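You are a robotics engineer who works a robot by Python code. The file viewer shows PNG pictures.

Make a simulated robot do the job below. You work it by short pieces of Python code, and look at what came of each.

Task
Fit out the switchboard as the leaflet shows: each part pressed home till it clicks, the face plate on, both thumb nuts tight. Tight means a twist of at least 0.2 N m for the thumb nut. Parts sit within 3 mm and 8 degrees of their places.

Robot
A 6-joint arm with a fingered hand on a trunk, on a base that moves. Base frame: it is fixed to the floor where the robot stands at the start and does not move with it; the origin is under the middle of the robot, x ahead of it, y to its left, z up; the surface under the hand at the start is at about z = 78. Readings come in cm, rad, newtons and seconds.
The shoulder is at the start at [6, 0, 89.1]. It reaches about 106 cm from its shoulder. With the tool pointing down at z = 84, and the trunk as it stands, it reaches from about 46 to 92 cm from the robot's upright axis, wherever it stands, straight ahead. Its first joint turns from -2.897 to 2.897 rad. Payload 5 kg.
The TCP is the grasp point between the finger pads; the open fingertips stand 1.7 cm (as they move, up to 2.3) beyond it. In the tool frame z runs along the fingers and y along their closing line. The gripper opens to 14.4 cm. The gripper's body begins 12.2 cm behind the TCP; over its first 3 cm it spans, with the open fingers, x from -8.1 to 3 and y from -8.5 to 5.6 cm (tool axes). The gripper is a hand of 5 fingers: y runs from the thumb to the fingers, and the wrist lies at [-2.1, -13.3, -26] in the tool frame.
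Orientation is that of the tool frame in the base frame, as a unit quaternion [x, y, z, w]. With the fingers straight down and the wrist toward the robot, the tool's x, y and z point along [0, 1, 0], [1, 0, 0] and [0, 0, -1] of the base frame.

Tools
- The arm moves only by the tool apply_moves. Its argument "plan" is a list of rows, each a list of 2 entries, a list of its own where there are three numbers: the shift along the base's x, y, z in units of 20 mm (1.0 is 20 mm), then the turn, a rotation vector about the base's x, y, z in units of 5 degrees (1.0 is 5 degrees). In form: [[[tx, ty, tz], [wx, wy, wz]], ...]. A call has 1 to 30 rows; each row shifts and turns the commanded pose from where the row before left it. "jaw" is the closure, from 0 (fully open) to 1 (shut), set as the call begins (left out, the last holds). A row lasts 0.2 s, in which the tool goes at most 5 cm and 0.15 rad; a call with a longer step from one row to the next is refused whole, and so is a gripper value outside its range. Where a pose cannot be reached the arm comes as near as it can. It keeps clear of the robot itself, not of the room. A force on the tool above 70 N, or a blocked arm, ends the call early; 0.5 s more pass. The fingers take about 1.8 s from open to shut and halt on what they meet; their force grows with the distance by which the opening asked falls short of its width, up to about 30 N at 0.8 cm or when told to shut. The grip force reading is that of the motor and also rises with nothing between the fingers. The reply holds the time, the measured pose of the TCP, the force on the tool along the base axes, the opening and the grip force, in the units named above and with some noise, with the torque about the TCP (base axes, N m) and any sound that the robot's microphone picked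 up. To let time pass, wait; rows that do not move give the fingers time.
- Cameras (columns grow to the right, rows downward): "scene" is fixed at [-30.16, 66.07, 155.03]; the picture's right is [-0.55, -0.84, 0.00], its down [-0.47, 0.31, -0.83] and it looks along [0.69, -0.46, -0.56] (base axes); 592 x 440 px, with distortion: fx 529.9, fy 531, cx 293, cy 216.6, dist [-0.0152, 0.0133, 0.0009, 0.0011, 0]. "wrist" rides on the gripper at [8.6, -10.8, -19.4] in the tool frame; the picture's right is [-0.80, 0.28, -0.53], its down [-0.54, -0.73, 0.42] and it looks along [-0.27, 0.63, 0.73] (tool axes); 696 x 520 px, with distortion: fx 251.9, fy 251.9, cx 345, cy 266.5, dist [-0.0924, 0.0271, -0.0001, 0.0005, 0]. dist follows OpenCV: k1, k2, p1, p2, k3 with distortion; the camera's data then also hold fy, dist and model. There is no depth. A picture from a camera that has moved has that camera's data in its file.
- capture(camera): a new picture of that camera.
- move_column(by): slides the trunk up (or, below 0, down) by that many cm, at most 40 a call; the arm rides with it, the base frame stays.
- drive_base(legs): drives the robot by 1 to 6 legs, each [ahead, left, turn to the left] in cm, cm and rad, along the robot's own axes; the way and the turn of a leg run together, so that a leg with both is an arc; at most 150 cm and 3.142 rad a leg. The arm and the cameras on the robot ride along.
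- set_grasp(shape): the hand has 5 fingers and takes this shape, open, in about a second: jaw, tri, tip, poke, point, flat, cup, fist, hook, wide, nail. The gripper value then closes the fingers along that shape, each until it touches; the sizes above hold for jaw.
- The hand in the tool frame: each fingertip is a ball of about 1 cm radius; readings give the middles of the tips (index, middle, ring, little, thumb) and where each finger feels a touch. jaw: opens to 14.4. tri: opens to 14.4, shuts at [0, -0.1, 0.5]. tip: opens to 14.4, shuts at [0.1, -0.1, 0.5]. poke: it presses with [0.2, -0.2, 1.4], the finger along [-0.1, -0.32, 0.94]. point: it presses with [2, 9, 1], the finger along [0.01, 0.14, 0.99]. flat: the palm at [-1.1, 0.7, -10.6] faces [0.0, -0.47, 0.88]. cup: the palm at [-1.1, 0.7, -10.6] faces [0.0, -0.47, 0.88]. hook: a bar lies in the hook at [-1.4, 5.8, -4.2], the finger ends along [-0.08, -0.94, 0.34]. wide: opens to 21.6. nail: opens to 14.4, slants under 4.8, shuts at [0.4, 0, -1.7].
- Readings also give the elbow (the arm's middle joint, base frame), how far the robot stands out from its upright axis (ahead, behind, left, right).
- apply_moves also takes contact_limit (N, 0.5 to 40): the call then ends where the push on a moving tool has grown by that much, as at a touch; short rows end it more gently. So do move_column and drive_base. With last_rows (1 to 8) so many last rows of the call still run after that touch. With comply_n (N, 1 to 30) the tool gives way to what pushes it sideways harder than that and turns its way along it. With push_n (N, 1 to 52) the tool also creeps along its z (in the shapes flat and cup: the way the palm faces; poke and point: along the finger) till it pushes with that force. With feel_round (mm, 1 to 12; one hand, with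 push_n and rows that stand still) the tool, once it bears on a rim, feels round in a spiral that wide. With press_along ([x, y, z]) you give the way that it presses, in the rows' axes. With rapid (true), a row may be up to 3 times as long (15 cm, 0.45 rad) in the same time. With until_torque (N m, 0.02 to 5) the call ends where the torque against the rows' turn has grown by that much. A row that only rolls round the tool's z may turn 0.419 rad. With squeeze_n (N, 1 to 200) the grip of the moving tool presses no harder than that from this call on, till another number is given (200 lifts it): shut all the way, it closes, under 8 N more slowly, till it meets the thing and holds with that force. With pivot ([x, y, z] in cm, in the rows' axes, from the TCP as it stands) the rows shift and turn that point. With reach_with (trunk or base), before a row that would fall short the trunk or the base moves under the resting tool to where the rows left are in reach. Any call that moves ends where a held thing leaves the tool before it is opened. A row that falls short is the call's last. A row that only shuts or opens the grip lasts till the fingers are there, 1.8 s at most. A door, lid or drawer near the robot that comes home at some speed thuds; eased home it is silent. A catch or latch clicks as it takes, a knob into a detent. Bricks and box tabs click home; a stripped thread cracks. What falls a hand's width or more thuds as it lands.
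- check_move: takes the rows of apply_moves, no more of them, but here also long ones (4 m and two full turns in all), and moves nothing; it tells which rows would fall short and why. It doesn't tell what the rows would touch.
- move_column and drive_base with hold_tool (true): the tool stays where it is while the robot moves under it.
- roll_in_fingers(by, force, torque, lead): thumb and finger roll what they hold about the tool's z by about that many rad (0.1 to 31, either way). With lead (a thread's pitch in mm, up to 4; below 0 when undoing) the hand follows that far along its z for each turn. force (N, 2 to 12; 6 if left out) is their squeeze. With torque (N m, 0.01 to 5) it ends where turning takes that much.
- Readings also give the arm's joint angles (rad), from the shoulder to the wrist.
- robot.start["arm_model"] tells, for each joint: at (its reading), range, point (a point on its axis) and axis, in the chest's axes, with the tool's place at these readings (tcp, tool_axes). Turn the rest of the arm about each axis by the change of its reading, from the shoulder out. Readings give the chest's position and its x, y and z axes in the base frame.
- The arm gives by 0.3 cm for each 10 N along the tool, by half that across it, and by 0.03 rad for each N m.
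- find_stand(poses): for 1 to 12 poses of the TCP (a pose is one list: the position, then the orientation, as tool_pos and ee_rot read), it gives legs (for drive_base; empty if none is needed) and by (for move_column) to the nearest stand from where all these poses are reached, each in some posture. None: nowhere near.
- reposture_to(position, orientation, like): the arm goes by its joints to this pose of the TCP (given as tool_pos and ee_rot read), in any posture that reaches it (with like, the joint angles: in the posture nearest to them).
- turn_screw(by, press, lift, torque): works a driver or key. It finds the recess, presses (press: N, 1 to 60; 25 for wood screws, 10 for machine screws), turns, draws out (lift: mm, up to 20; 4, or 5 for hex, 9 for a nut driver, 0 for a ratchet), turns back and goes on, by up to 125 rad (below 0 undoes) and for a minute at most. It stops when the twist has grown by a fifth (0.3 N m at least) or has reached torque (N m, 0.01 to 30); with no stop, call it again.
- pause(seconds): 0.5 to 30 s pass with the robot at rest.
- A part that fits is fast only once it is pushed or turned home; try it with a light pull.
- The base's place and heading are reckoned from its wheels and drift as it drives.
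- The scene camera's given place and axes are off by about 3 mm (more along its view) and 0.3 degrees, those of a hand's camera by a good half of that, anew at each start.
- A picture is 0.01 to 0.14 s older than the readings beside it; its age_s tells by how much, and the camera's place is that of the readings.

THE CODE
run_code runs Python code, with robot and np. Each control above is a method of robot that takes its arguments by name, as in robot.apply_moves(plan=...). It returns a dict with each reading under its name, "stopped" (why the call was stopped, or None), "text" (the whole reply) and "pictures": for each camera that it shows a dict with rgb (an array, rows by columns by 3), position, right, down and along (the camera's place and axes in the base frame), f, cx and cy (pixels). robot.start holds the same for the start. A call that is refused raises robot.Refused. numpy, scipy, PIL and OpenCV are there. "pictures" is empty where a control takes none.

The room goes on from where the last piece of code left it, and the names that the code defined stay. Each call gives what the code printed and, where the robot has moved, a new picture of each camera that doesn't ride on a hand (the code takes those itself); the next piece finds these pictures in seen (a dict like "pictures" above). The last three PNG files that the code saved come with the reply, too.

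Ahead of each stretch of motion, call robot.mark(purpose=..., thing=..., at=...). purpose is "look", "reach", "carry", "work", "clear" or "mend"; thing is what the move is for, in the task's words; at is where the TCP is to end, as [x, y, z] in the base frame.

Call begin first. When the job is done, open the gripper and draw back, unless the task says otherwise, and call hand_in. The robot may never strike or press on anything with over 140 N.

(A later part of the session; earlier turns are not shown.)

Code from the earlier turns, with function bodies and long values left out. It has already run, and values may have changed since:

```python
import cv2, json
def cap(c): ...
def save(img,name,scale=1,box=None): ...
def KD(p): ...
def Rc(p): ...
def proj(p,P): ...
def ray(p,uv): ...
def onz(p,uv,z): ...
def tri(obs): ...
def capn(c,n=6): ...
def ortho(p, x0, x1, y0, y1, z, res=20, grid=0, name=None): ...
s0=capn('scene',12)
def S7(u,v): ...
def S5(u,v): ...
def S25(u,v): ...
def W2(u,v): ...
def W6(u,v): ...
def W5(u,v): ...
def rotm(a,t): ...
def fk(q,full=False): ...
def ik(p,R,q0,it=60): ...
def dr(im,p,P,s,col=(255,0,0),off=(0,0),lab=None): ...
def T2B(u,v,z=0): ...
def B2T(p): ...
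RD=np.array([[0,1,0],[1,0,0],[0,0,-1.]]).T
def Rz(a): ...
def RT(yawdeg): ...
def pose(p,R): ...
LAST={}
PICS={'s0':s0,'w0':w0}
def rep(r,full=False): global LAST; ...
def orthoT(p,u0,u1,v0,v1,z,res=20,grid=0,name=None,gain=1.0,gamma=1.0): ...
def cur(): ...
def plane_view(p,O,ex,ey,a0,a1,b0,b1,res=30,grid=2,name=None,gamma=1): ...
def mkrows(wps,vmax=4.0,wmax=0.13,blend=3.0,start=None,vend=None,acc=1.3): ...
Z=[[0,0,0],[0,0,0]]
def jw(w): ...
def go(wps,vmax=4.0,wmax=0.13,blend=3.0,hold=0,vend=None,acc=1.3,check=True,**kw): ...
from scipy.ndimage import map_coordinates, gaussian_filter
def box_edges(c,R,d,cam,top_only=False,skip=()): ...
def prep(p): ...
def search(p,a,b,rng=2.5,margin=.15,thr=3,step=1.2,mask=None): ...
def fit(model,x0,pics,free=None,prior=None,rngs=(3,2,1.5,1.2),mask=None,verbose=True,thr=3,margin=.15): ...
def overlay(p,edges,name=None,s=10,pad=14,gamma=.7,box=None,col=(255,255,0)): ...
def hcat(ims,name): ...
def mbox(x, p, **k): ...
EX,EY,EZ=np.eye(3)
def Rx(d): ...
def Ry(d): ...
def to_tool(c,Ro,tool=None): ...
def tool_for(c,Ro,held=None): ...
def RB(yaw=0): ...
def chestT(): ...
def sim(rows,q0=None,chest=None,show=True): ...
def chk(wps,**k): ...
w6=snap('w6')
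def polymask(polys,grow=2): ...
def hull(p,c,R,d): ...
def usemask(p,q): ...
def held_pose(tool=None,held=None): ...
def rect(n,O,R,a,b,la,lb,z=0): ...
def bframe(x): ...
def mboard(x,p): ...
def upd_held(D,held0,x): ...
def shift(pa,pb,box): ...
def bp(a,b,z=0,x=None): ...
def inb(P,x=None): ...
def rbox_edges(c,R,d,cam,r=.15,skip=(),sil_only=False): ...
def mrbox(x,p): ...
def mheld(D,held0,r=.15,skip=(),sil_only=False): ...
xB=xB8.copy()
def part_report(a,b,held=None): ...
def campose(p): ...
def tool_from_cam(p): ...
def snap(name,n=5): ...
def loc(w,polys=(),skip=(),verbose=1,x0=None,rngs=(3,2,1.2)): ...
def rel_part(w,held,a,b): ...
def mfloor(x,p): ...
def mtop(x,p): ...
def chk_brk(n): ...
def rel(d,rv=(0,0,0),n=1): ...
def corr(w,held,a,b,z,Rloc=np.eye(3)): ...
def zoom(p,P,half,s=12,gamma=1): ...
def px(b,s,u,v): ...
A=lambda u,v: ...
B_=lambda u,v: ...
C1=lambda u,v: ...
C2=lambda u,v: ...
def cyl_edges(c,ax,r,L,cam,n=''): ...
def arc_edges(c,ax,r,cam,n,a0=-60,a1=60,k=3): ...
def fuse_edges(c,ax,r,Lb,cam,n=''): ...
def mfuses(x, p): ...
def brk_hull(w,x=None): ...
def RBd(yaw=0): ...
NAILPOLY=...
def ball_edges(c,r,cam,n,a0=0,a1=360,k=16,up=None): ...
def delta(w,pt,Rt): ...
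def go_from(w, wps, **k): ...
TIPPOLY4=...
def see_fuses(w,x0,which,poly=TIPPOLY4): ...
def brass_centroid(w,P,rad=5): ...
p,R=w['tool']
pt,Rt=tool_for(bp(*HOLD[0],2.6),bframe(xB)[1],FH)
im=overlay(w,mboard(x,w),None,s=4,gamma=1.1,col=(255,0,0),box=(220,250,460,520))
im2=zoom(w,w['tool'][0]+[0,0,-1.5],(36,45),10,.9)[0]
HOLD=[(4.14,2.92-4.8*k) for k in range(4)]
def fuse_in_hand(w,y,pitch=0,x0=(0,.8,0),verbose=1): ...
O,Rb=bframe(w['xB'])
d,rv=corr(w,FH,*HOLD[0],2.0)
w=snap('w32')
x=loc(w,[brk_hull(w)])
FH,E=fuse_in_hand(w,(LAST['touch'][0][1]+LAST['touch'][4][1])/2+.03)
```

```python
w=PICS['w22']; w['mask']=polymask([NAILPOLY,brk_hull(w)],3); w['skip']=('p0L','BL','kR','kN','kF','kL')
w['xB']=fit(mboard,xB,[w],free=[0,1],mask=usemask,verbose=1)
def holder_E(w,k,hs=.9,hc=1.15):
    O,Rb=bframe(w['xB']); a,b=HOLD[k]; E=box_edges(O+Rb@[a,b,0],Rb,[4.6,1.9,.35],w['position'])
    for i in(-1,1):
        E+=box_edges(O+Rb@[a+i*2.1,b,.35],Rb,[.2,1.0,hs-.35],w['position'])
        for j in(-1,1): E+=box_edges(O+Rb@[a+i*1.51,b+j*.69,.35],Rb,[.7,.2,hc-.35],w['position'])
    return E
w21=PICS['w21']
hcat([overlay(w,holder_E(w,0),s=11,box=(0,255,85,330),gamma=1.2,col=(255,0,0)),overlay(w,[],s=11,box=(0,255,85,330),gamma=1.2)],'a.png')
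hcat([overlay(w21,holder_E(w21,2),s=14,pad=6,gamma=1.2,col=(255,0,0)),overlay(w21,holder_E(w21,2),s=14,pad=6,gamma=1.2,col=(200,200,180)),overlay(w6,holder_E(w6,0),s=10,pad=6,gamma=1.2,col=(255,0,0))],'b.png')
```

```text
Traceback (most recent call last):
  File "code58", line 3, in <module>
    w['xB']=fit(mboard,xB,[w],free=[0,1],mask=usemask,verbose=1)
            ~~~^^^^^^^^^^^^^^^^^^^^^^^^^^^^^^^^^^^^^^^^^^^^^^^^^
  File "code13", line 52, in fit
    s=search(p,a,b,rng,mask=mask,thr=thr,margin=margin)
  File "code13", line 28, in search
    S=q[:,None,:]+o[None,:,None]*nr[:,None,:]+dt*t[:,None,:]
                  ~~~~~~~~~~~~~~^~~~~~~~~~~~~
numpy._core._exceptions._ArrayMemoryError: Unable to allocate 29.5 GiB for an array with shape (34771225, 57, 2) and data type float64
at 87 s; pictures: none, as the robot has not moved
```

```python
def search(p,a,b,rng=2.5,margin=.15,thr=3,step=1.2,mask=None):
    im=prep(p); H,W=im.shape[:2]
    t0=np.linspace(margin,1-margin,41); q0=proj(p,a+t0[:,None]*(b-a))
    ins=(q0[:,0]>3)&(q0[:,0]<W-4)&(q0[:,1]>3)&(q0[:,1]<H-4)
    if ins.sum()<2: return np.zeros(0),None,None,None
    ta,tb=t0[ins][0],t0[ins][-1]; L=np.linalg.norm(q0[ins][-1]-q0[ins][0]); n=int(np.clip(L/step,2,120))
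    ts=np.linspace(ta,tb,n); P=a+ts[:,None]*(b-a); q=proj(p,P); q2=proj(p,P+1e-3*(b-a))
    t=q2-q; t/=np.linalg.norm(t,axis=1,keepdims=True)+1e-12; nr=np.c_[-t[:,1],t[:,0]]
    o=np.arange(-rng-.5,rng+.51,.125); acc=0
    for dt in (-.8,0,.8):
        S=q[:,None,:]+o[None,:,None]*nr[:,None,:]+dt*t[:,None,:]
        acc=acc+np.stack([map_coordinates(p['spl'][k],[S[...,1],S[...,0]],order=3,prefilter=False,mode='nearest') for k in range(3)],-1)/3
    g=np.linalg.norm(acc[:,8:]-acc[:,:-8],axis=-1); oo=o[4:-4]
    i=np.argmax(g*np.exp(-.5*(oo/(rng*1.2))**2),1)
    for k in range(len(i)):
        while i[k]+1<len(oo) and g[k,i[k]+1]>g[k,i[k]]: i[k]+=1
        while i[k]>0 and g[k,i[k]-1]>g[k,i[k]]: i[k]-=1
    gm=g[np.arange(len(i)),i]
    ok=(gm>thr)&(i>0)&(i<len(oo)-1)&(q[:,0]>3)&(q[:,0]<W-4)&(q[:,1]>3)&(q[:,1]<H-4)
    if mask is not None: ok&=mask(p,q)
    return ts[ok],(q+oo[i][:,None]*nr)[ok],nr[ok],gm[ok]
w=PICS['w22']
w['xB']=fit(mboard,xB,[w],free=[0,1],mask=usemask,verbose=1)
def holder_E(w,k,hs=.9,hc=1.15):
    O,Rb=bframe(w['xB']); a,b=HOLD[k]; E=box_edges(O+Rb@[a,b,0],Rb,[4.6,1.9,.35],w['position'])
    for i in(-1,1):
        E+=box_edges(O+Rb@[a+i*2.1,b,.35],Rb,[.2,1.0,hs-.35],w['position'])
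        for j in(-1,1): E+=box_edges(O+Rb@[a+i*1.51,b+j*.69,.35],Rb,[.7,.2,hc-.35],w['position'])
    return E
w21=PICS['w21']
hcat([overlay(w,holder_E(w,0),s=10,box=(0,255,85,330),gamma=1.2,col=(255,0,0)),overlay(w,[],s=10,box=(0,255,85,330),gamma=1.2)],'a.png')
hcat([overlay(w21,holder_E(w21,2),s=14,pad=6,gamma=1.2,col=(255,0,0)),overlay(w21,holder_E(w21,2),s=14,pad=6,gamma=1.2,col=(200,200,180)),overlay(w6,holder_E(w6,0),s=10,pad=6,gamma=1.2,col=(255,0,0))],'b.png')
```

```text
fit [42.947, 14.515, 80.321, 0.109, 15.886, 31.8, -4.506, 3.658, 2.26, 3.662, 11.068, 8.06, 5.051, 2.048, -1.659, -6.074, -10.478, 4.134, 10.491, 5.85, 3.689] rms 0.42 med 0.20 n 145
at 87 s; pictures: a.png, b.png
```

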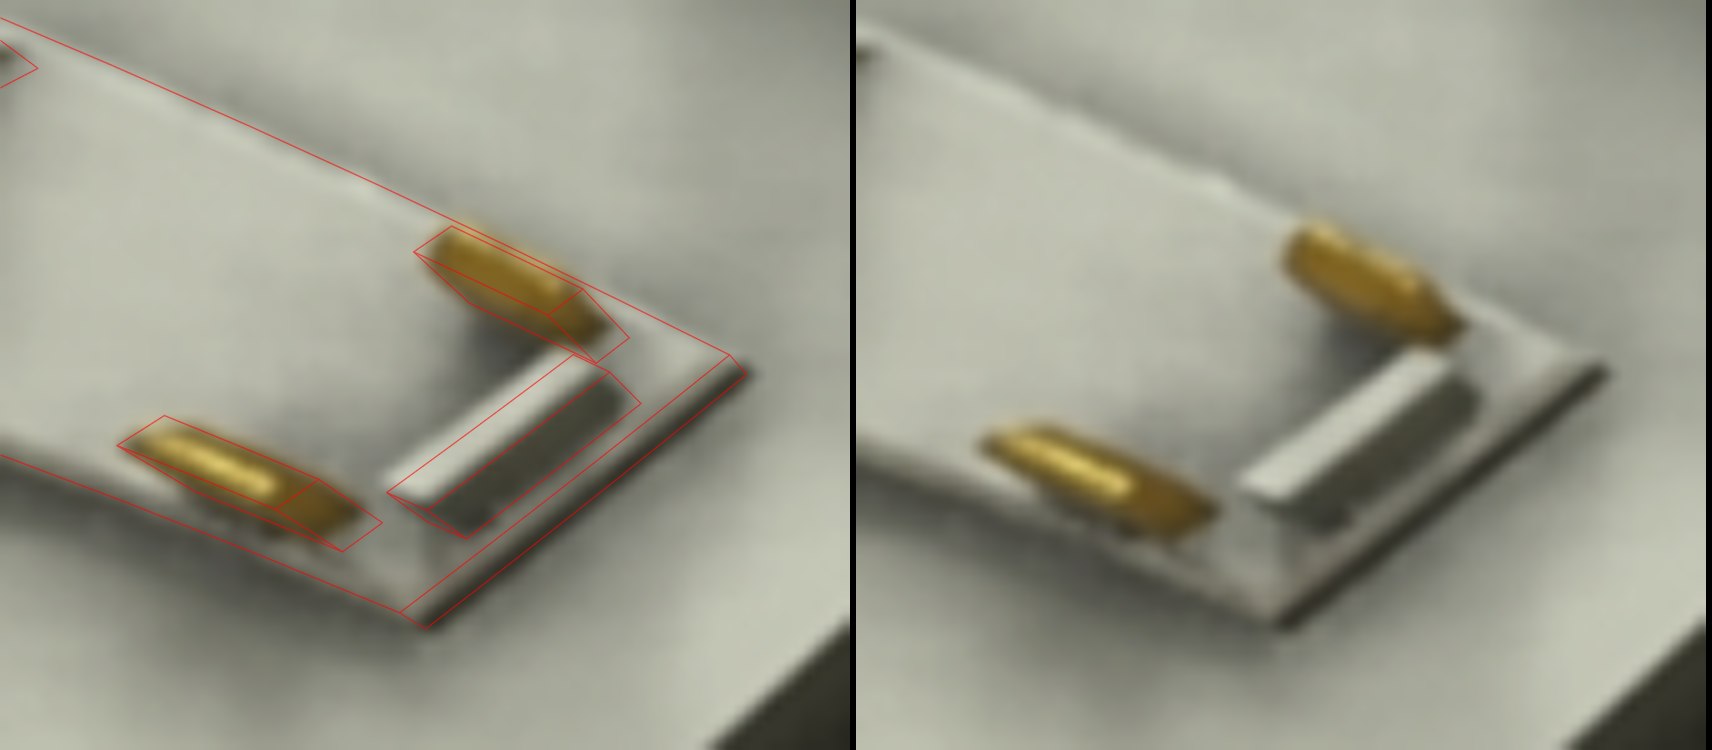

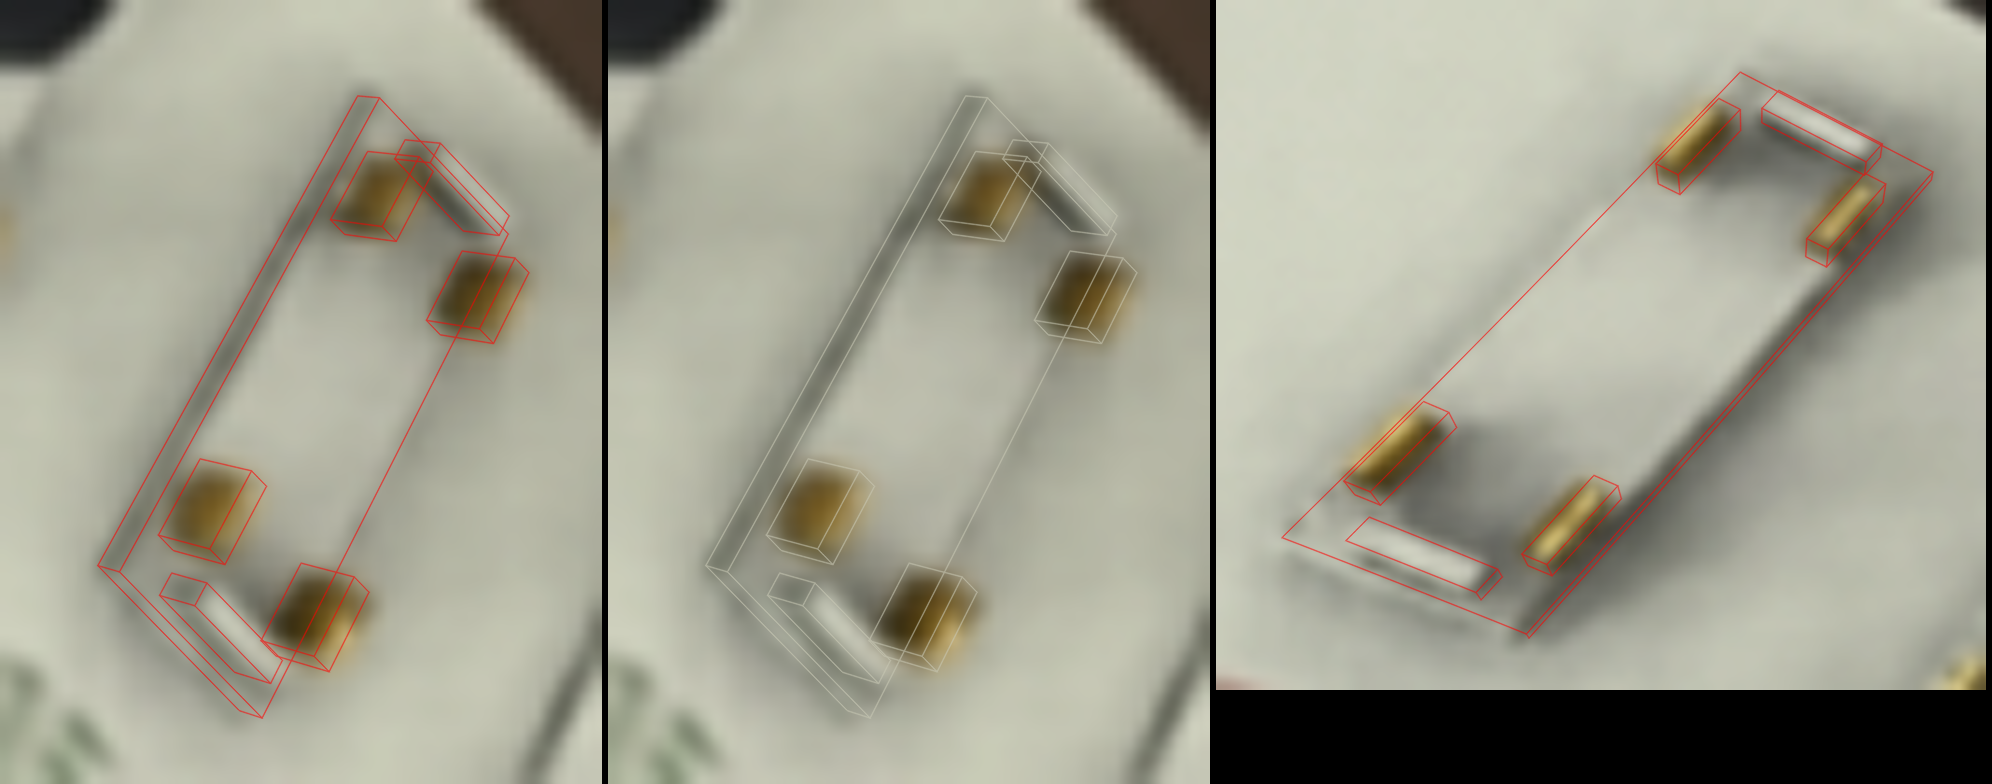

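```python
r=rep(robot.apply_moves(plan=[Z],jaw=jw(4.0)))
def fuse_on_board(w,k,poly=None,x0=(0,0,.95,0),free=(0,2,3),verbose=1):
    def m(x,p):
        O,Rb=bframe(p['xB']); ax=Rb@Ry(-x[3])@EX
        return fuse_edges(O+Rb@np.array([HOLD[k][0]+x[0],HOLD[k][1]+x[1],x[2]]),ax,.475,1.9,p['position'])
    w['mask']=polymask([] if poly is None else [poly],1); x=fit(m,x0,[w],free=free,verbose=verbose,rngs=(4,3,2,1.2),mask=usemask); return x,m(x,w)
w=snap('w33'); x=loc(w,[brk_hull(w)]); xq,E=fuse_on_board(w,0,TIPPOLY4)
hcat([overlay(w,E+holder_E(w,0,1.0,1.28),None,s=11,pad=10,gamma=.9),overlay(w,E,None,s=11,pad=24,gamma=.9,col=(120,120,120))],'a.png')
```

```text
t88.1 B [44.62 23.34 82.72] T [47.25 17.4  82.72] F [-0.6, 0.6, -0.9] M [-0.01, 0.03, -0.01] w 3.7 g 0.2 | mean force: [0.22, 0.05, 0.93] ; joints allow a turn about the tool's z of: [3.316, -0.175]
board seen [43.141, 14.581, 80.405, 0.212]
fit [0.148, 0.0, 1.472, 3.36] rms 0.24 med 0.25 n 32
at 88 s; pictures: scene, a.png
```

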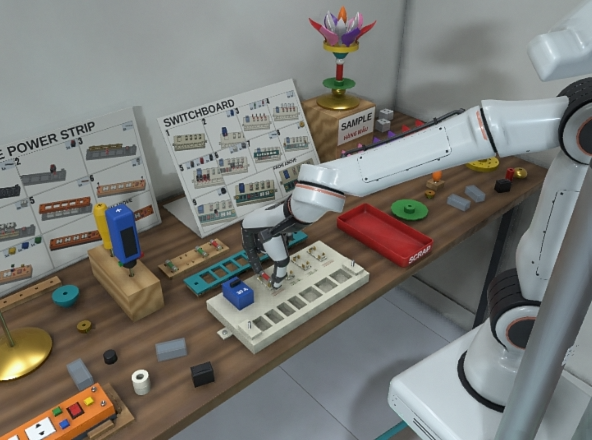

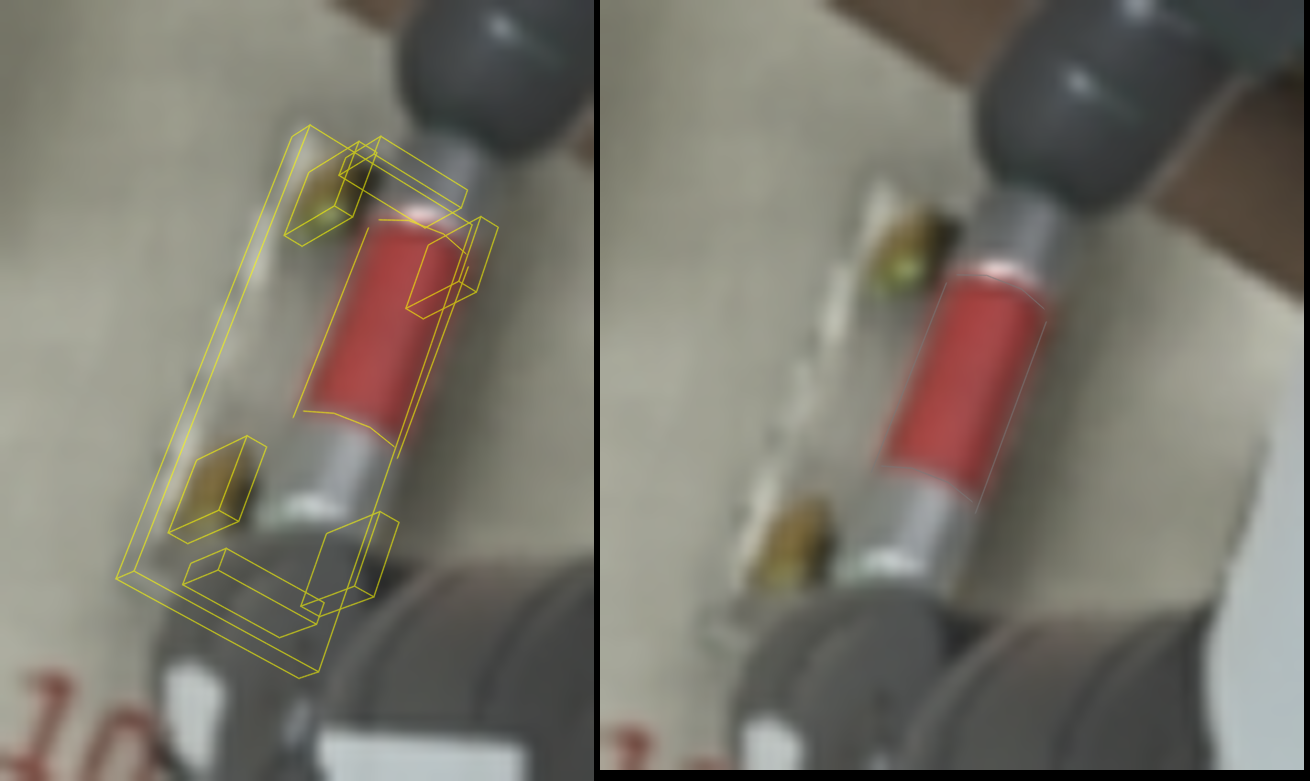

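```python
w=PICS['w33']; O,Rb=bframe(w['xB']); Rt=Rb@RD
robot.mark(purpose='work',thing='fuse',at=bp(*HOLD[0],3.2).tolist())
d,rv=delta(w,O+Rb@[HOLD[0][0]-.2,HOLD[0][1]-.1,4.25],Rt); print(d,rv)
r=rep(robot.apply_moves(plan=rel([0,0,d[2]],n=2)))
r=rep(robot.apply_moves(plan=rel(d*[1,1,0],rv,1)+[Z]*2,jaw=1.0,squeeze_n=8)); print(LAST['fingertips'])
w=snap('w34'); x=loc(w,[brk_hull(w)]); print('tool',inb(w['tool'][0],x)-[*HOLD[0],0])
overlay(w,holder_E(w,0,1.0,1.28),'a.png',s=11,pad=20,gamma=.9);
```

```text
[-0.3  -0.04  1.92] [ 0.14 -0.05  0.11]
t89.0 B [44.61 23.33 84.58] T [47.24 17.39 84.58] F [0.2, 0.0, 0.3] M [0.02, 0.02, 0.0] w 3.87 g 0.0 | joints allow a turn about the tool's z of: [3.491, -0.349]
t90.1 B [44.4  23.36 84.62] T [47.04 17.45 84.62] F [0.0, -0.7, -0.5] M [-0.03, 0.03, 0.06] w 0.79 g 0.0 | mean force: [-0.09, -0.06, 0.17] ; joints allow a turn about the tool's z of: [3.491, -0.175]
[[0.26, 1.54, 0.62], [-1.22, -0.46, -6.68], [-3.51, -1.06, -7.93], [-5.12, -1.25, -8.7], [0.1, -1.7, 0.49]]
board seen [43.096, 14.583, 80.336, 0.153]
tool [-0.2  -0.09  4.32]
at 90 s; pictures: scene, a.png
```

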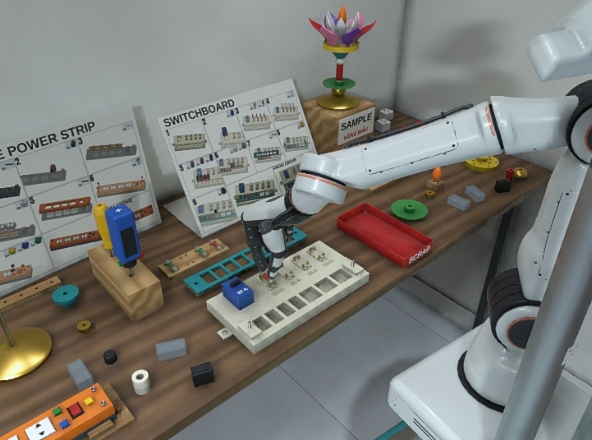

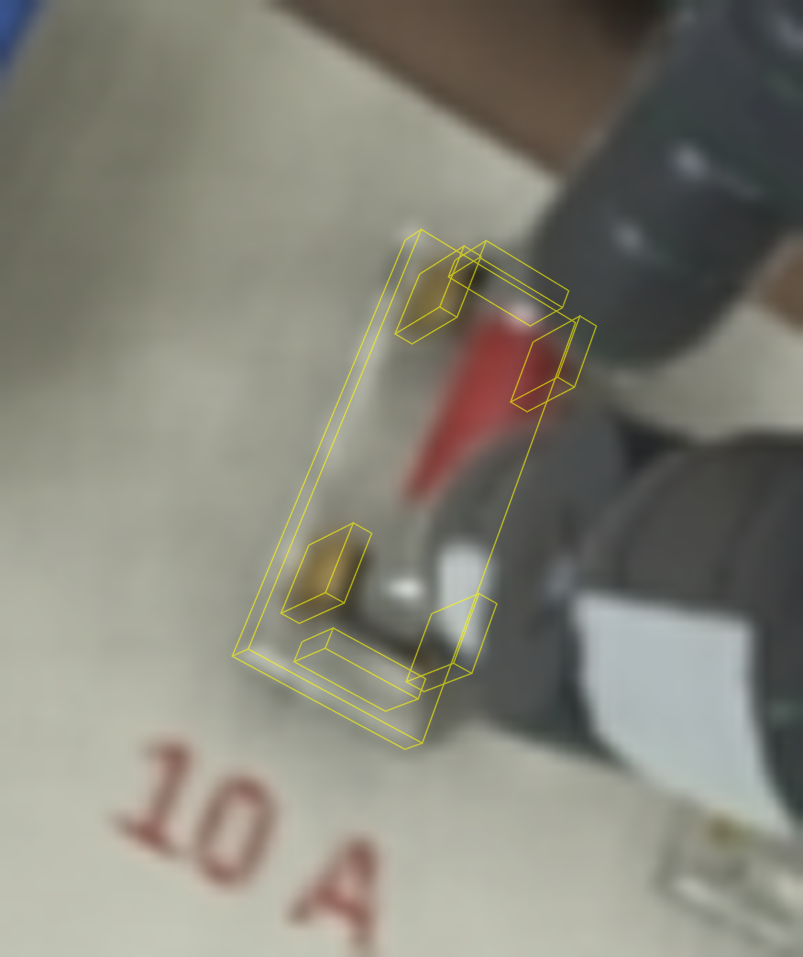

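```python
r=rep(robot.apply_moves(plan=rel(T2B(0,-.07,-.3))+[Z]*2+rel(T2B(-.15,0,0),n=2)+[Z]*2,push_n=10,press_along=[0,0,-1])); print(LAST['fingertips'])
w=snap('w35'); x=loc(w,[brk_hull(w)]); print('tool',inb(w['tool'][0],x)-[*HOLD[0],0])
overlay(w,holder_E(w,0,1.0,1.28),'a.png',s=11,pad=20,gamma=.9);
```

```text
t91.9 B [44.4  23.27 83.76] T [47.03 17.36 83.76] F [0.6, 0.8, 9.6] M [-0.02, -0.11, 0.0] w 0.0 g 8.2 | mean force: [0.48, 0.25, 8.57] ; touch: [[0.07, 0.53, 1.12], -, -, -, -] ; joints allow a turn about the tool's z of: [3.316, -0.175]
[[0.35, 0.44, 0.5], [-1.2, -0.6, -6.68], [-3.51, -1.06, -7.93], [-5.2, -1.09, -8.85], [0.01, -1.32, 0.55]]
board seen [42.991, 14.543, 80.271, 0.185]
tool [-0.23 -0.11  3.49]
at 93 s; pictures: scene, a.png
```

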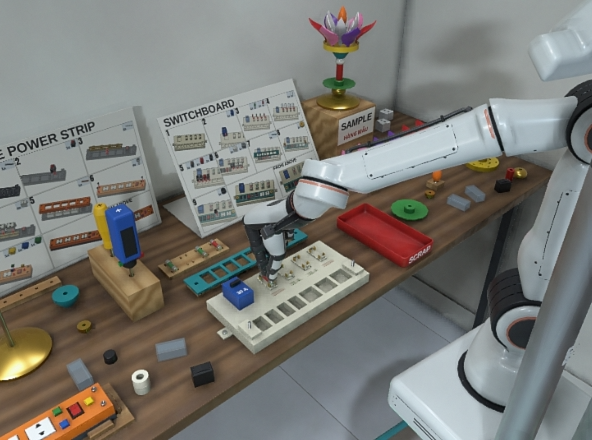

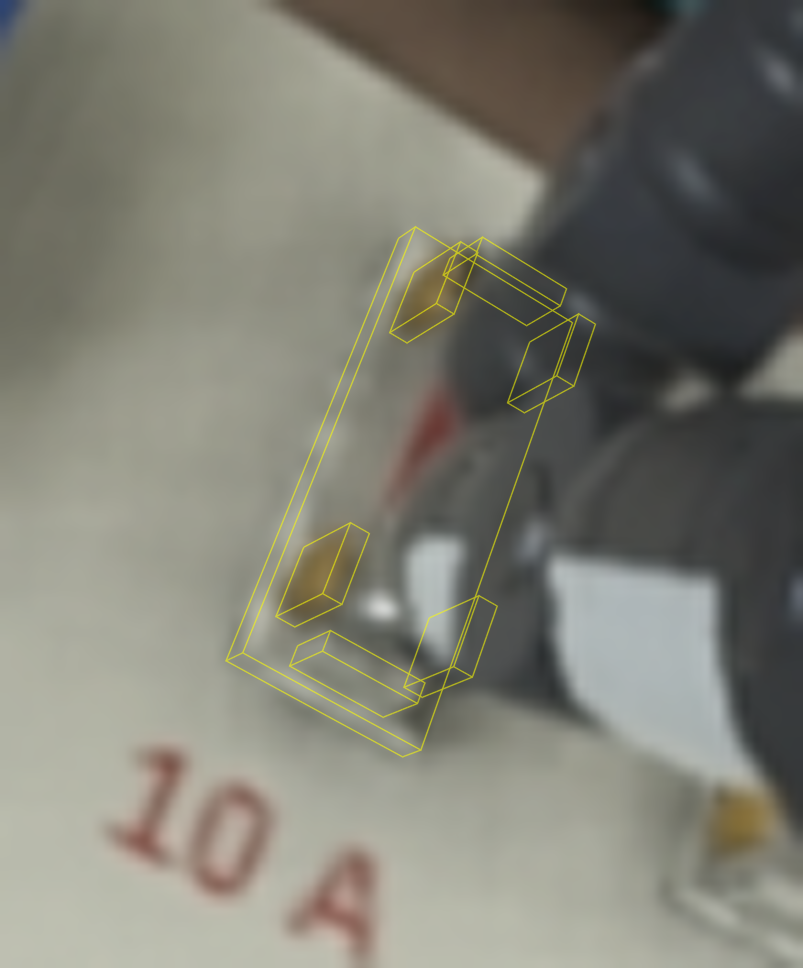

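```python
r=rep(robot.apply_moves(plan=[Z]*2+rel(T2B(-.15,0,0),n=2)+[Z]*2,push_n=18,press_along=[0,0,-1])); print(LAST['fingertips'])
w=snap('w36'); x=loc(w,[brk_hull(w)]); print('tool',inb(w['tool'][0],x)-[*HOLD[0],0])
s=capn('scene',6)
hcat([overlay(w,holder_E(w,0,1.0,1.28),None,s=11,pad=20,gamma=.9),zoom(s,bp(*HOLD[0],1.5),(22,22),18)[0]],'a.png')
```

```text
t96.2 B [44.33 23.35 83.82] T [46.97 17.45 83.82] F [-0.7, 0.1, 18.1] M [-0.01, -0.18, -0.02] w 0.0 g 8.1 | mean force: [0.77, -0.27, 18.4] ; touch: [[0.12, 0.59, 1.28], -, -, -, -] ; joints allow a turn about the tool's z of: [3.316, -0.175]
[[0.38, 0.37, 0.52], [-1.2, -0.6, -6.68], [-3.51, -1.06, -7.93], [-5.2, -1.09, -8.85], [-0.09, -1.38, 0.57]]
board seen [43.103, 14.65, 80.348, 0.064]
tool [-0.17 -0.08  3.38]
at 99 s; pictures: scene, a.png
```

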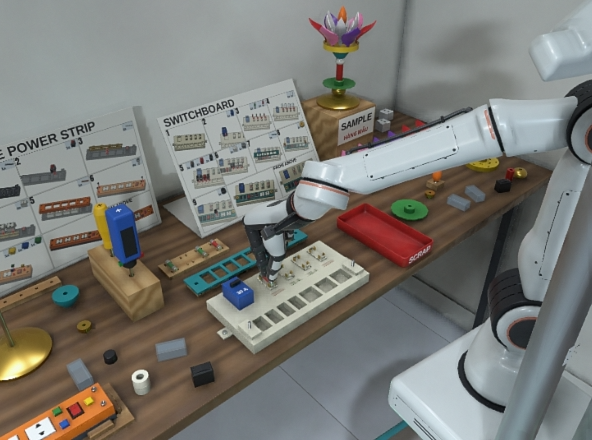

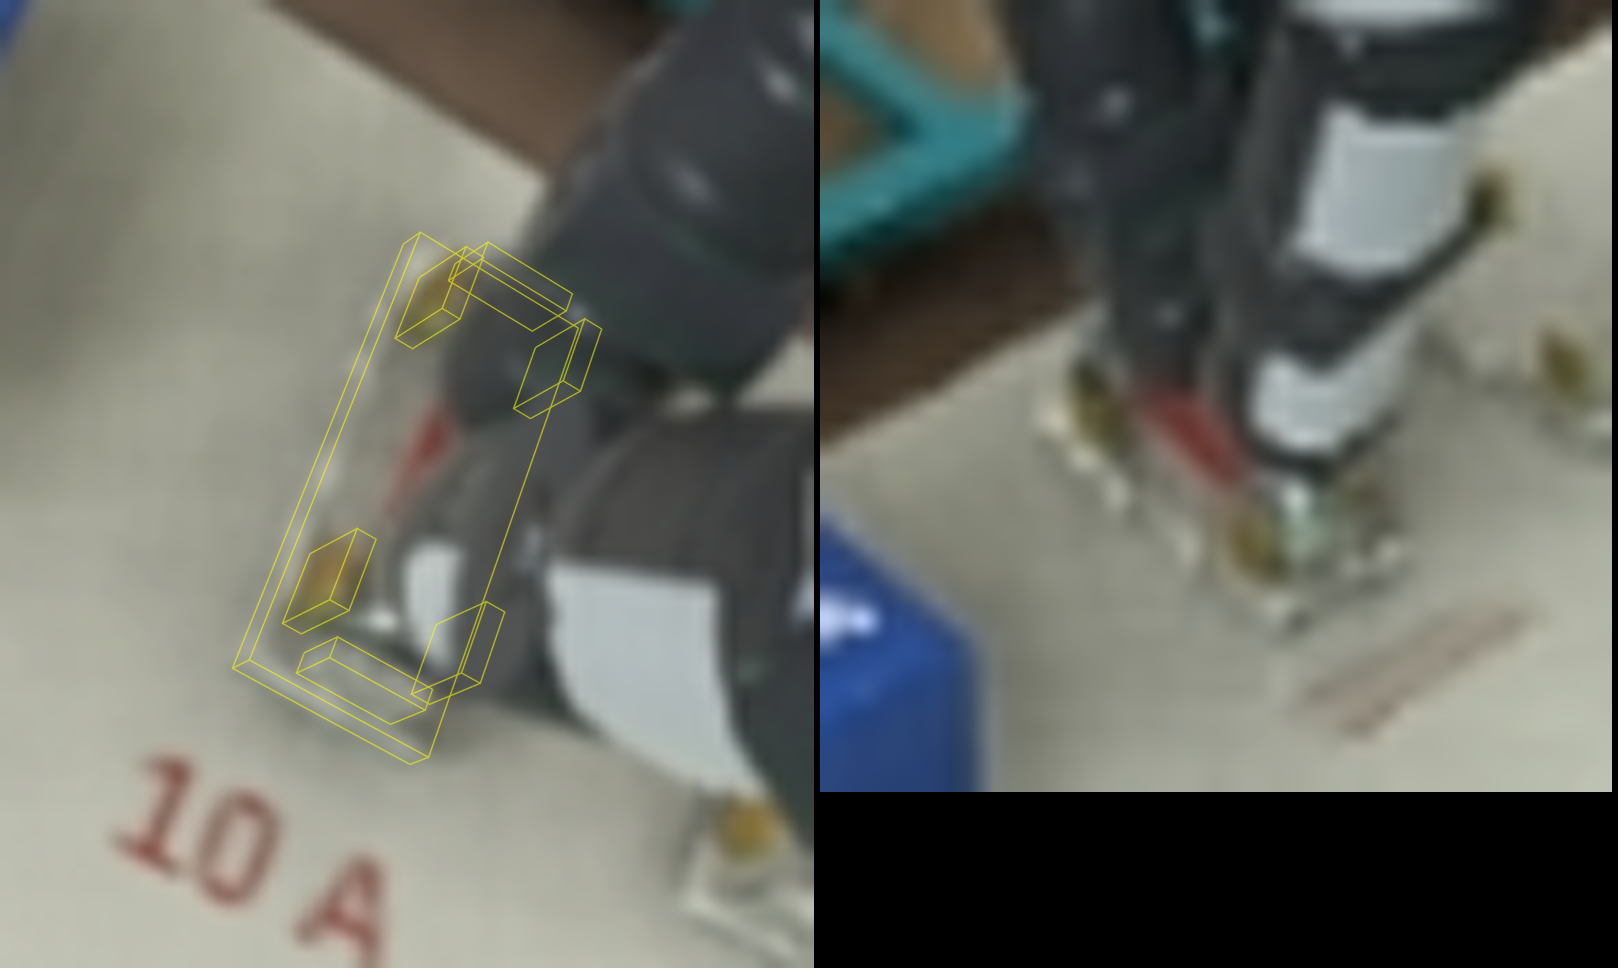

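```python
r=rep(robot.apply_moves(plan=[Z]*2+rel(T2B(-.45,0,0),n=3)+[Z]*2,push_n=4,press_along=[0,0,-1])); print(LAST['fingertips'])
w=snap('w37',3); x=loc(w,[brk_hull(w)]); print('tool',inb(w['tool'][0],x)-[*HOLD[0],0])
s=capn('scene',4)
hcat([overlay(w,holder_E(w,0,1.0,1.28),None,s=11,pad=20,gamma=.9),zoom(s,bp(*HOLD[0],1.5),(22,22),18)[0]],'a.png')
```

```text
t103.0 B [43.65 23.14 83.66] T [46.27 17.33 83.66] F [-0.4, -0.1, 3.3] M [0.02, -0.02, 0.02] w 0.0 g 8.2 | mean force: [0.25, 1.43, 4.44] ; joints allow a turn about the tool's z of: [3.316, -0.175]
[[0.29, 0.39, 0.47], [-1.2, -0.6, -6.68], [-3.51, -1.06, -7.93], [-5.2, -1.09, -8.85], [-0.11, -1.24, 0.48]]
board seen [43.032, 14.503, 80.329, 0.126]
tool [-0.92 -0.19  3.33]
at 105 s; pictures: scene, a.png
```

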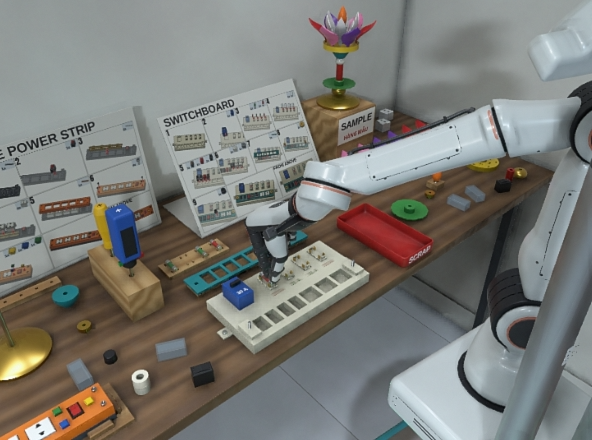

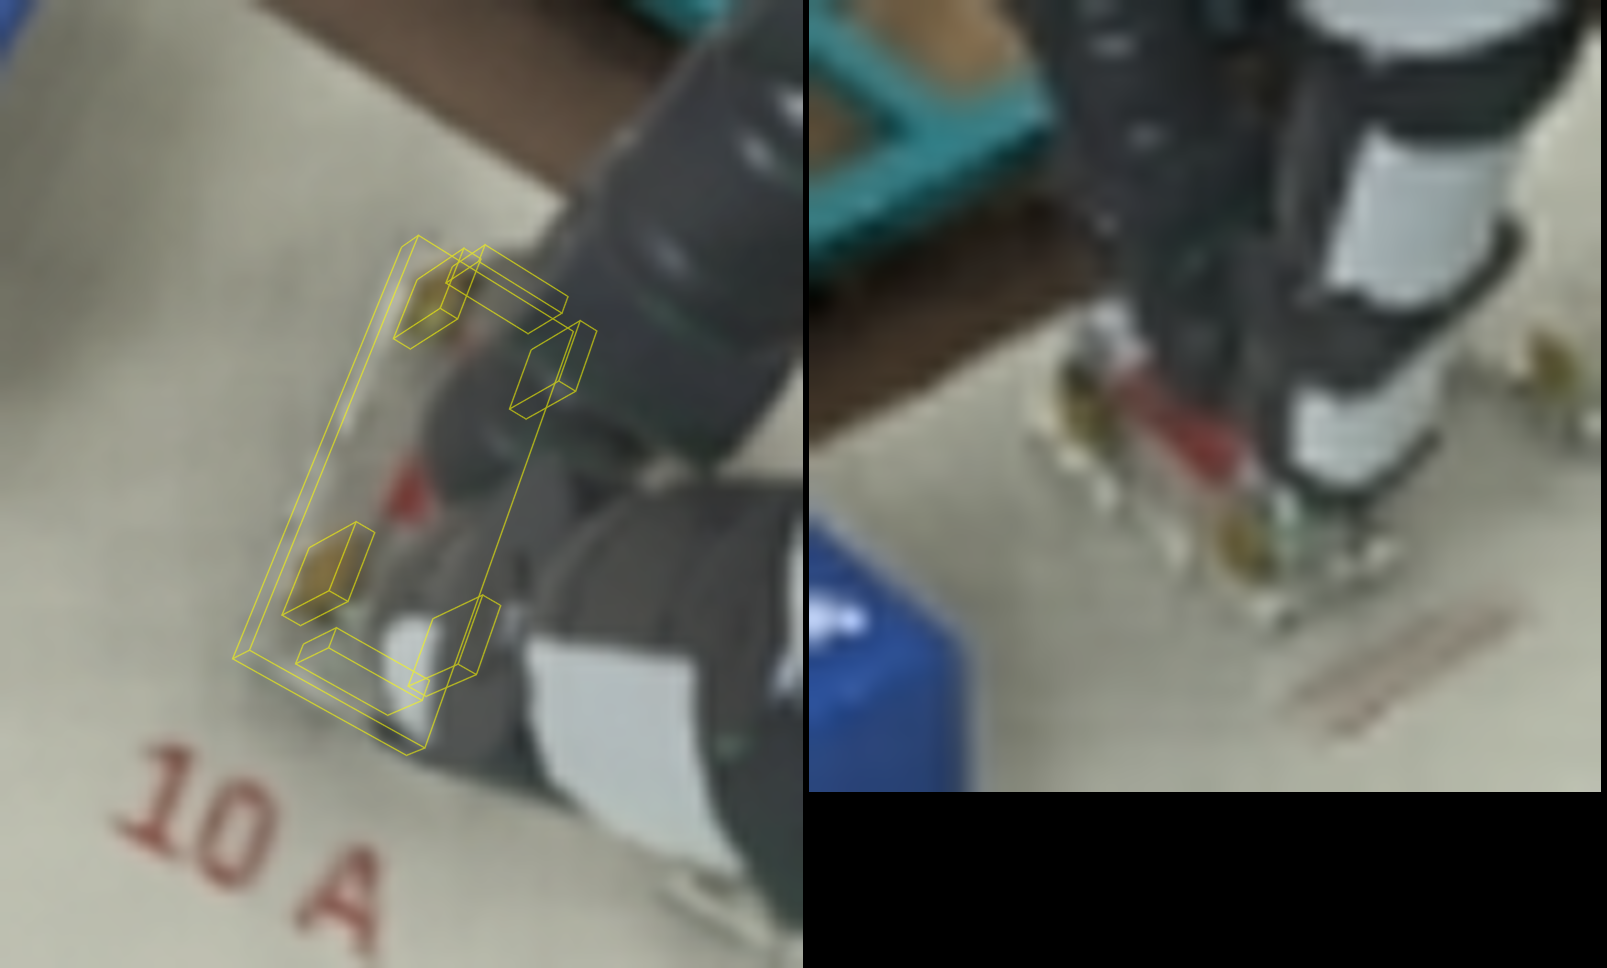

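```python
def usemask(p,q):
    if 'mask' not in p: return np.ones(len(q),bool)
    H,W=p['mask'].shape; i=np.clip(np.round(q).astype(int),0,[W-1,H-1]); return p['mask'][i[:,1],i[:,0]]==0
s0['skip']=('p0L','BR'); xS=fit(mboard,xB,[s0],free=[0,1,3],verbose=1,rngs=(3,2,1.2)); 
s=capn('scene',16); s['xB']=xS
ims=[]
for x in [(0,0,.92,0),(0,0,1.17,0),(.1,0,1.2,9)]:
    O,Rb=bframe(xS); ax=Rb@Ry(-x[3])@EX; c=O+Rb@np.array([HOLD[0][0]+x[0],HOLD[0][1]+x[1],x[2]])
    E=fuse_edges(c,ax,.475,1.9,s['position'])+arc_edges(c+ax*1.9,ax,.515,s['position'],'e',-90,90,5)+arc_edges(c-ax*1.9,ax,.515,s['position'],'f',-180,180,10)
    ims.append(overlay(s,E,None,s=22,box=(256,272,282,298),gamma=1))
hcat(ims,'a.png')
s0['xB']=xS; hcat([overlay(s0,holder_E(s0,0,1,1.28),None,s=22,box=(256,268,282,298),gamma=1),overlay(s,[],None,s=22,box=(256,268,282,298),gamma=1)],'b.png')
```

```text
fit [43.339, 14.554, 80.321, 0.225, 15.886, 31.8, -4.506, 3.658, 2.26, 3.662, 11.068, 8.06, 5.051, 2.048, -1.659, -6.074, -10.478, 4.134, 10.491, 5.85, 3.689] rms 0.19 med 0.07 n 429
at 109 s; pictures: a.png, b.png
```

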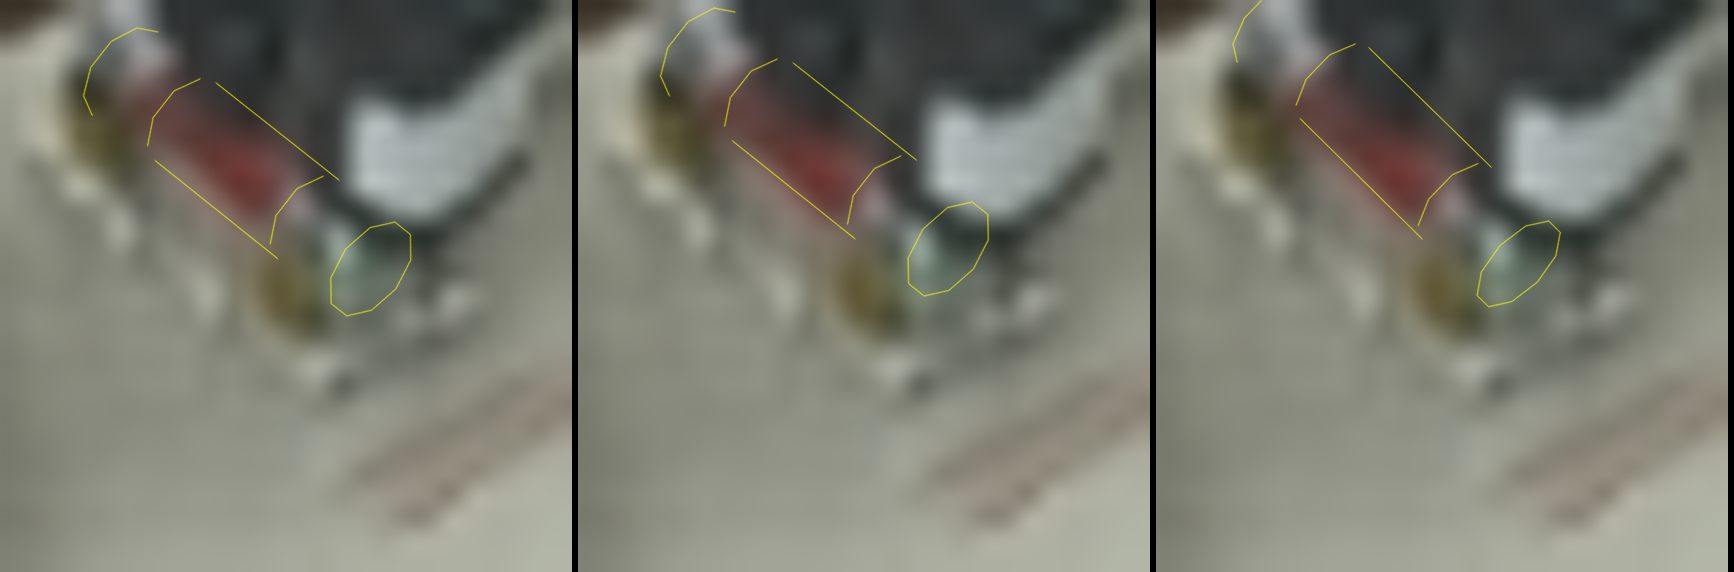

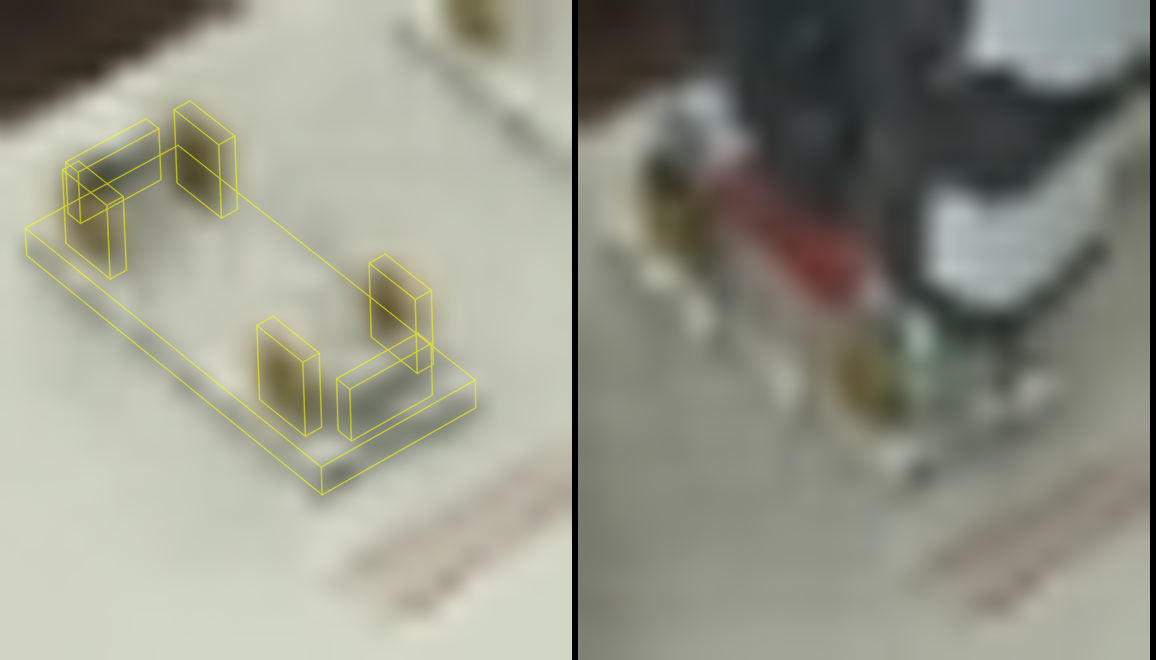

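```python
w=PICS['w37']; O,Rb=bframe(w['xB']); Rt=Rb@RD
robot.mark(purpose='mend',thing='fuse',at=bp(*HOLD[0],2.5).tolist())
d,rv=delta(w,O+Rb@[HOLD[0][0]+.02,HOLD[0][1]-.04,4.2],Rt); print(d,rv)
r=rep(robot.apply_moves(plan=rel([0,0,d[2]],n=2)))
r=rep(robot.apply_moves(plan=rel(d*[1,1,0],rv,2)+[Z]*2,jaw=jw(4.5),squeeze_n=200))
r=rep(robot.apply_moves(plan=rel([0,0,-1.7],n=4),contact_limit=3))
w=snap('w38',4); x=loc(w,[brk_hull(w)]); print('tool',inb(w['tool'][0],x)-[*HOLD[0],0]); xq,E=fuse_on_board(w,0,TIPPOLY4,x0=(.1,0,1.2,9))
hcat([overlay(w,E+holder_E(w,0,1.0,1.28),None,s=11,pad=10,gamma=.9),overlay(w,E,None,s=11,pad=24,gamma=.9,col=(120,120,120))],'a.png')
```

```text
[0.91 0.27 0.87] [-0.14  0.19 -0.  ]
t110.4 B [43.49 23.03 84.4 ] T [46.09 17.24 84.4 ] F [-0.3, 0.3, -0.5] M [-0.04, -0.02, 0.01] w 0.0 g 7.7 | joints allow a turn about the tool's z of: [3.316, -0.175]
t111.6 B [44.54 23.33 84.35] T [47.17 17.4  84.35] F [-0.8, -0.1, 1.0] M [-0.04, -0.01, -0.01] w 4.45 g 0.0 | mean force: [0.05, 0.29, 0.25] ; joints allow a turn about the tool's z of: [3.491, -0.175]
t112.7 B [44.55 23.39 82.75] T [47.19 17.46 82.75] F [-0.6, 0.8, -0.1] M [0.0, 0.01, 0.0] w 4.47 g 0.0 | joints allow a turn about the tool's z of: [3.316, -0.175]
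board seen [42.964, 14.598, 80.31, 0.21]
tool [-0.   -0.06  2.38]
fit [0.387, 0.0, 0.663, 19.779] rms 0.61 med 0.27 n 19
at 113 s; pictures: scene, a.png
```

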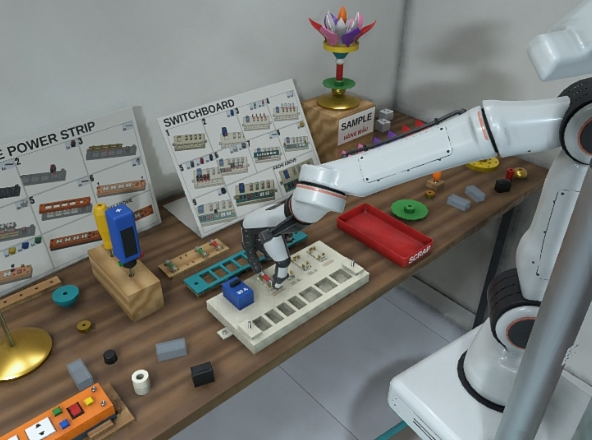

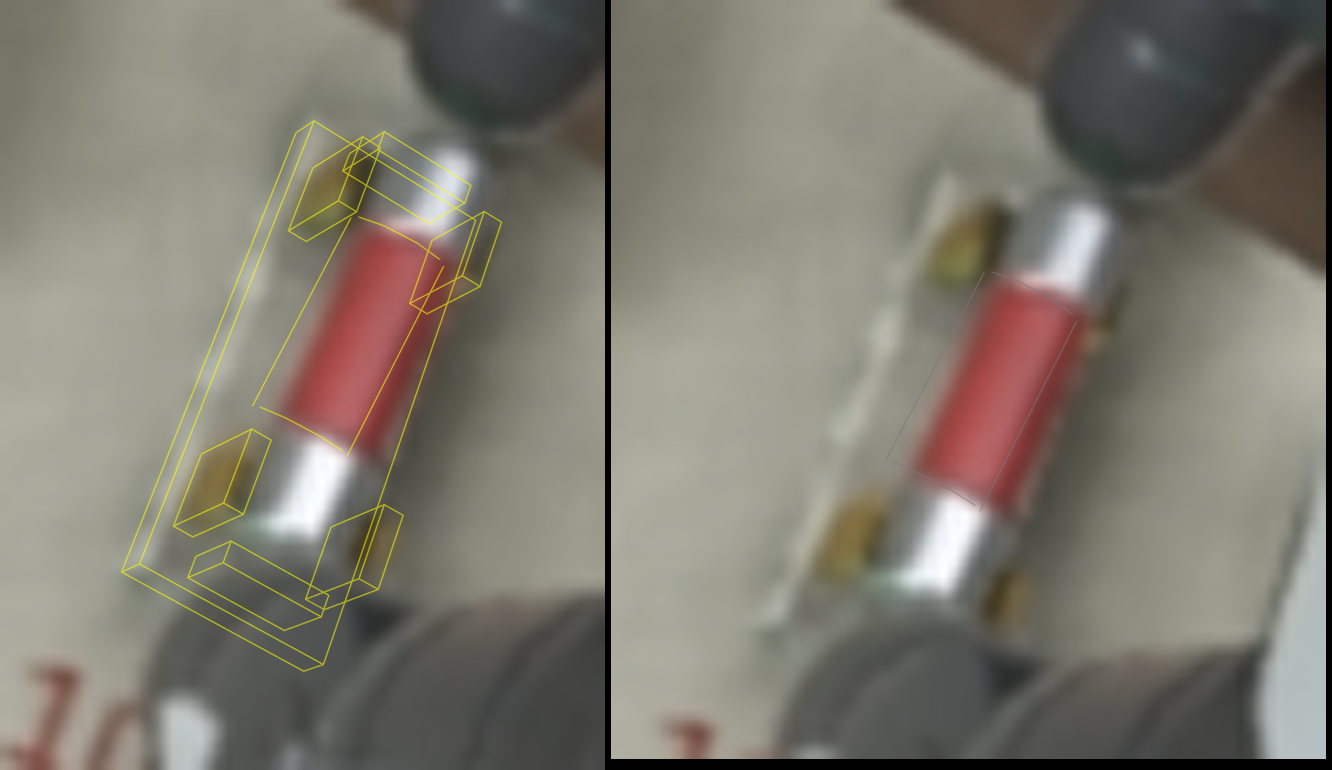

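```python
def chroma(w):
    q={k:v for k,v in w.items() if k not in('lin','spl')}; a=w['rgb'].astype(np.float32)
    a=cv2.GaussianBlur(a,(0,0),.4); c=(a[...,0]-a[...,1]); q['lin']=np.stack([c,c,c],-1).astype(np.float32); return q
def fuse_on_board(w,k,poly=None,x0=(0,0,.95,0),free=(0,2,3),verbose=1):
    def m(x,p):
        O,Rb=bframe(p['xB']); ax=Rb@Ry(-x[3])@EX
        return fuse_edges(O+Rb@np.array([HOLD[k][0]+x[0],HOLD[k][1]+x[1],x[2]]),ax,.475,1.9,p['position'])
    q=chroma(w); q['mask']=polymask([] if poly is None else [poly],1); x=fit(m,x0,[q],free=free,verbose=verbose,rngs=(4,3,2,1.5),mask=usemask); return x,m(x,w)
fuse_on_board(PICS['w38'],0,TIPPOLY4,x0=(.1,0,1.2,9)); fuse_on_board(PICS['w33'],0,TIPPOLY4,x0=(.1,0,1.4,3))
r=rep(robot.apply_moves(plan=[Z],jaw=jw(2.6),squeeze_n=5)); print(LAST['fingertips'])
w=snap('w39',4); x=loc(w,[brk_hull(w)]); print('tool',inb(w['tool'][0],x)-[*HOLD[0],0]); xq,E=fuse_on_board(w,0,None,x0=(.1,0,1.2,9))
hcat([overlay(w,E+holder_E(w,0,1.0,1.28),None,s=11,pad=10,gamma=.9),overlay(w,E,None,s=11,pad=24,gamma=.9,col=(120,120,120))],'a.png')
```

```text
fit [0.104, 0.0, 1.181, 12.325] rms 0.17 med 0.12 n 34
fit [0.124, 0.0, 1.512, 2.566] rms 0.22 med 0.25 n 32
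t113.8 B [44.56 23.4  82.8 ] T [47.2  17.47 82.8 ] F [0.2, -0.2, 0.7] M [0.01, 0.0, 0.03] w 3.22 g 5.7 | mean force: [0.02, 0.06, 0.46] ; touch: [[0.09, 1.75, 0.69], -, -, -, [0.07, -2.01, 1.02]] ; joints allow a turn about the tool's z of: [3.316, -0.175]
[[0.01, 2.6, 0.68], [-1.18, -0.47, -7.32], [-3.52, -0.93, -8.45], [-5.08, -1.02, -9.29], [-0.01, -2.76, 0.37]]
board seen [42.958, 14.602, 80.329, 0.205]
tool [ 0.02 -0.05  2.42]
fit [0.089, 0.0, 1.231, 13.461] rms 0.14 med 0.13 n 34
at 114 s; pictures: scene, a.png
```

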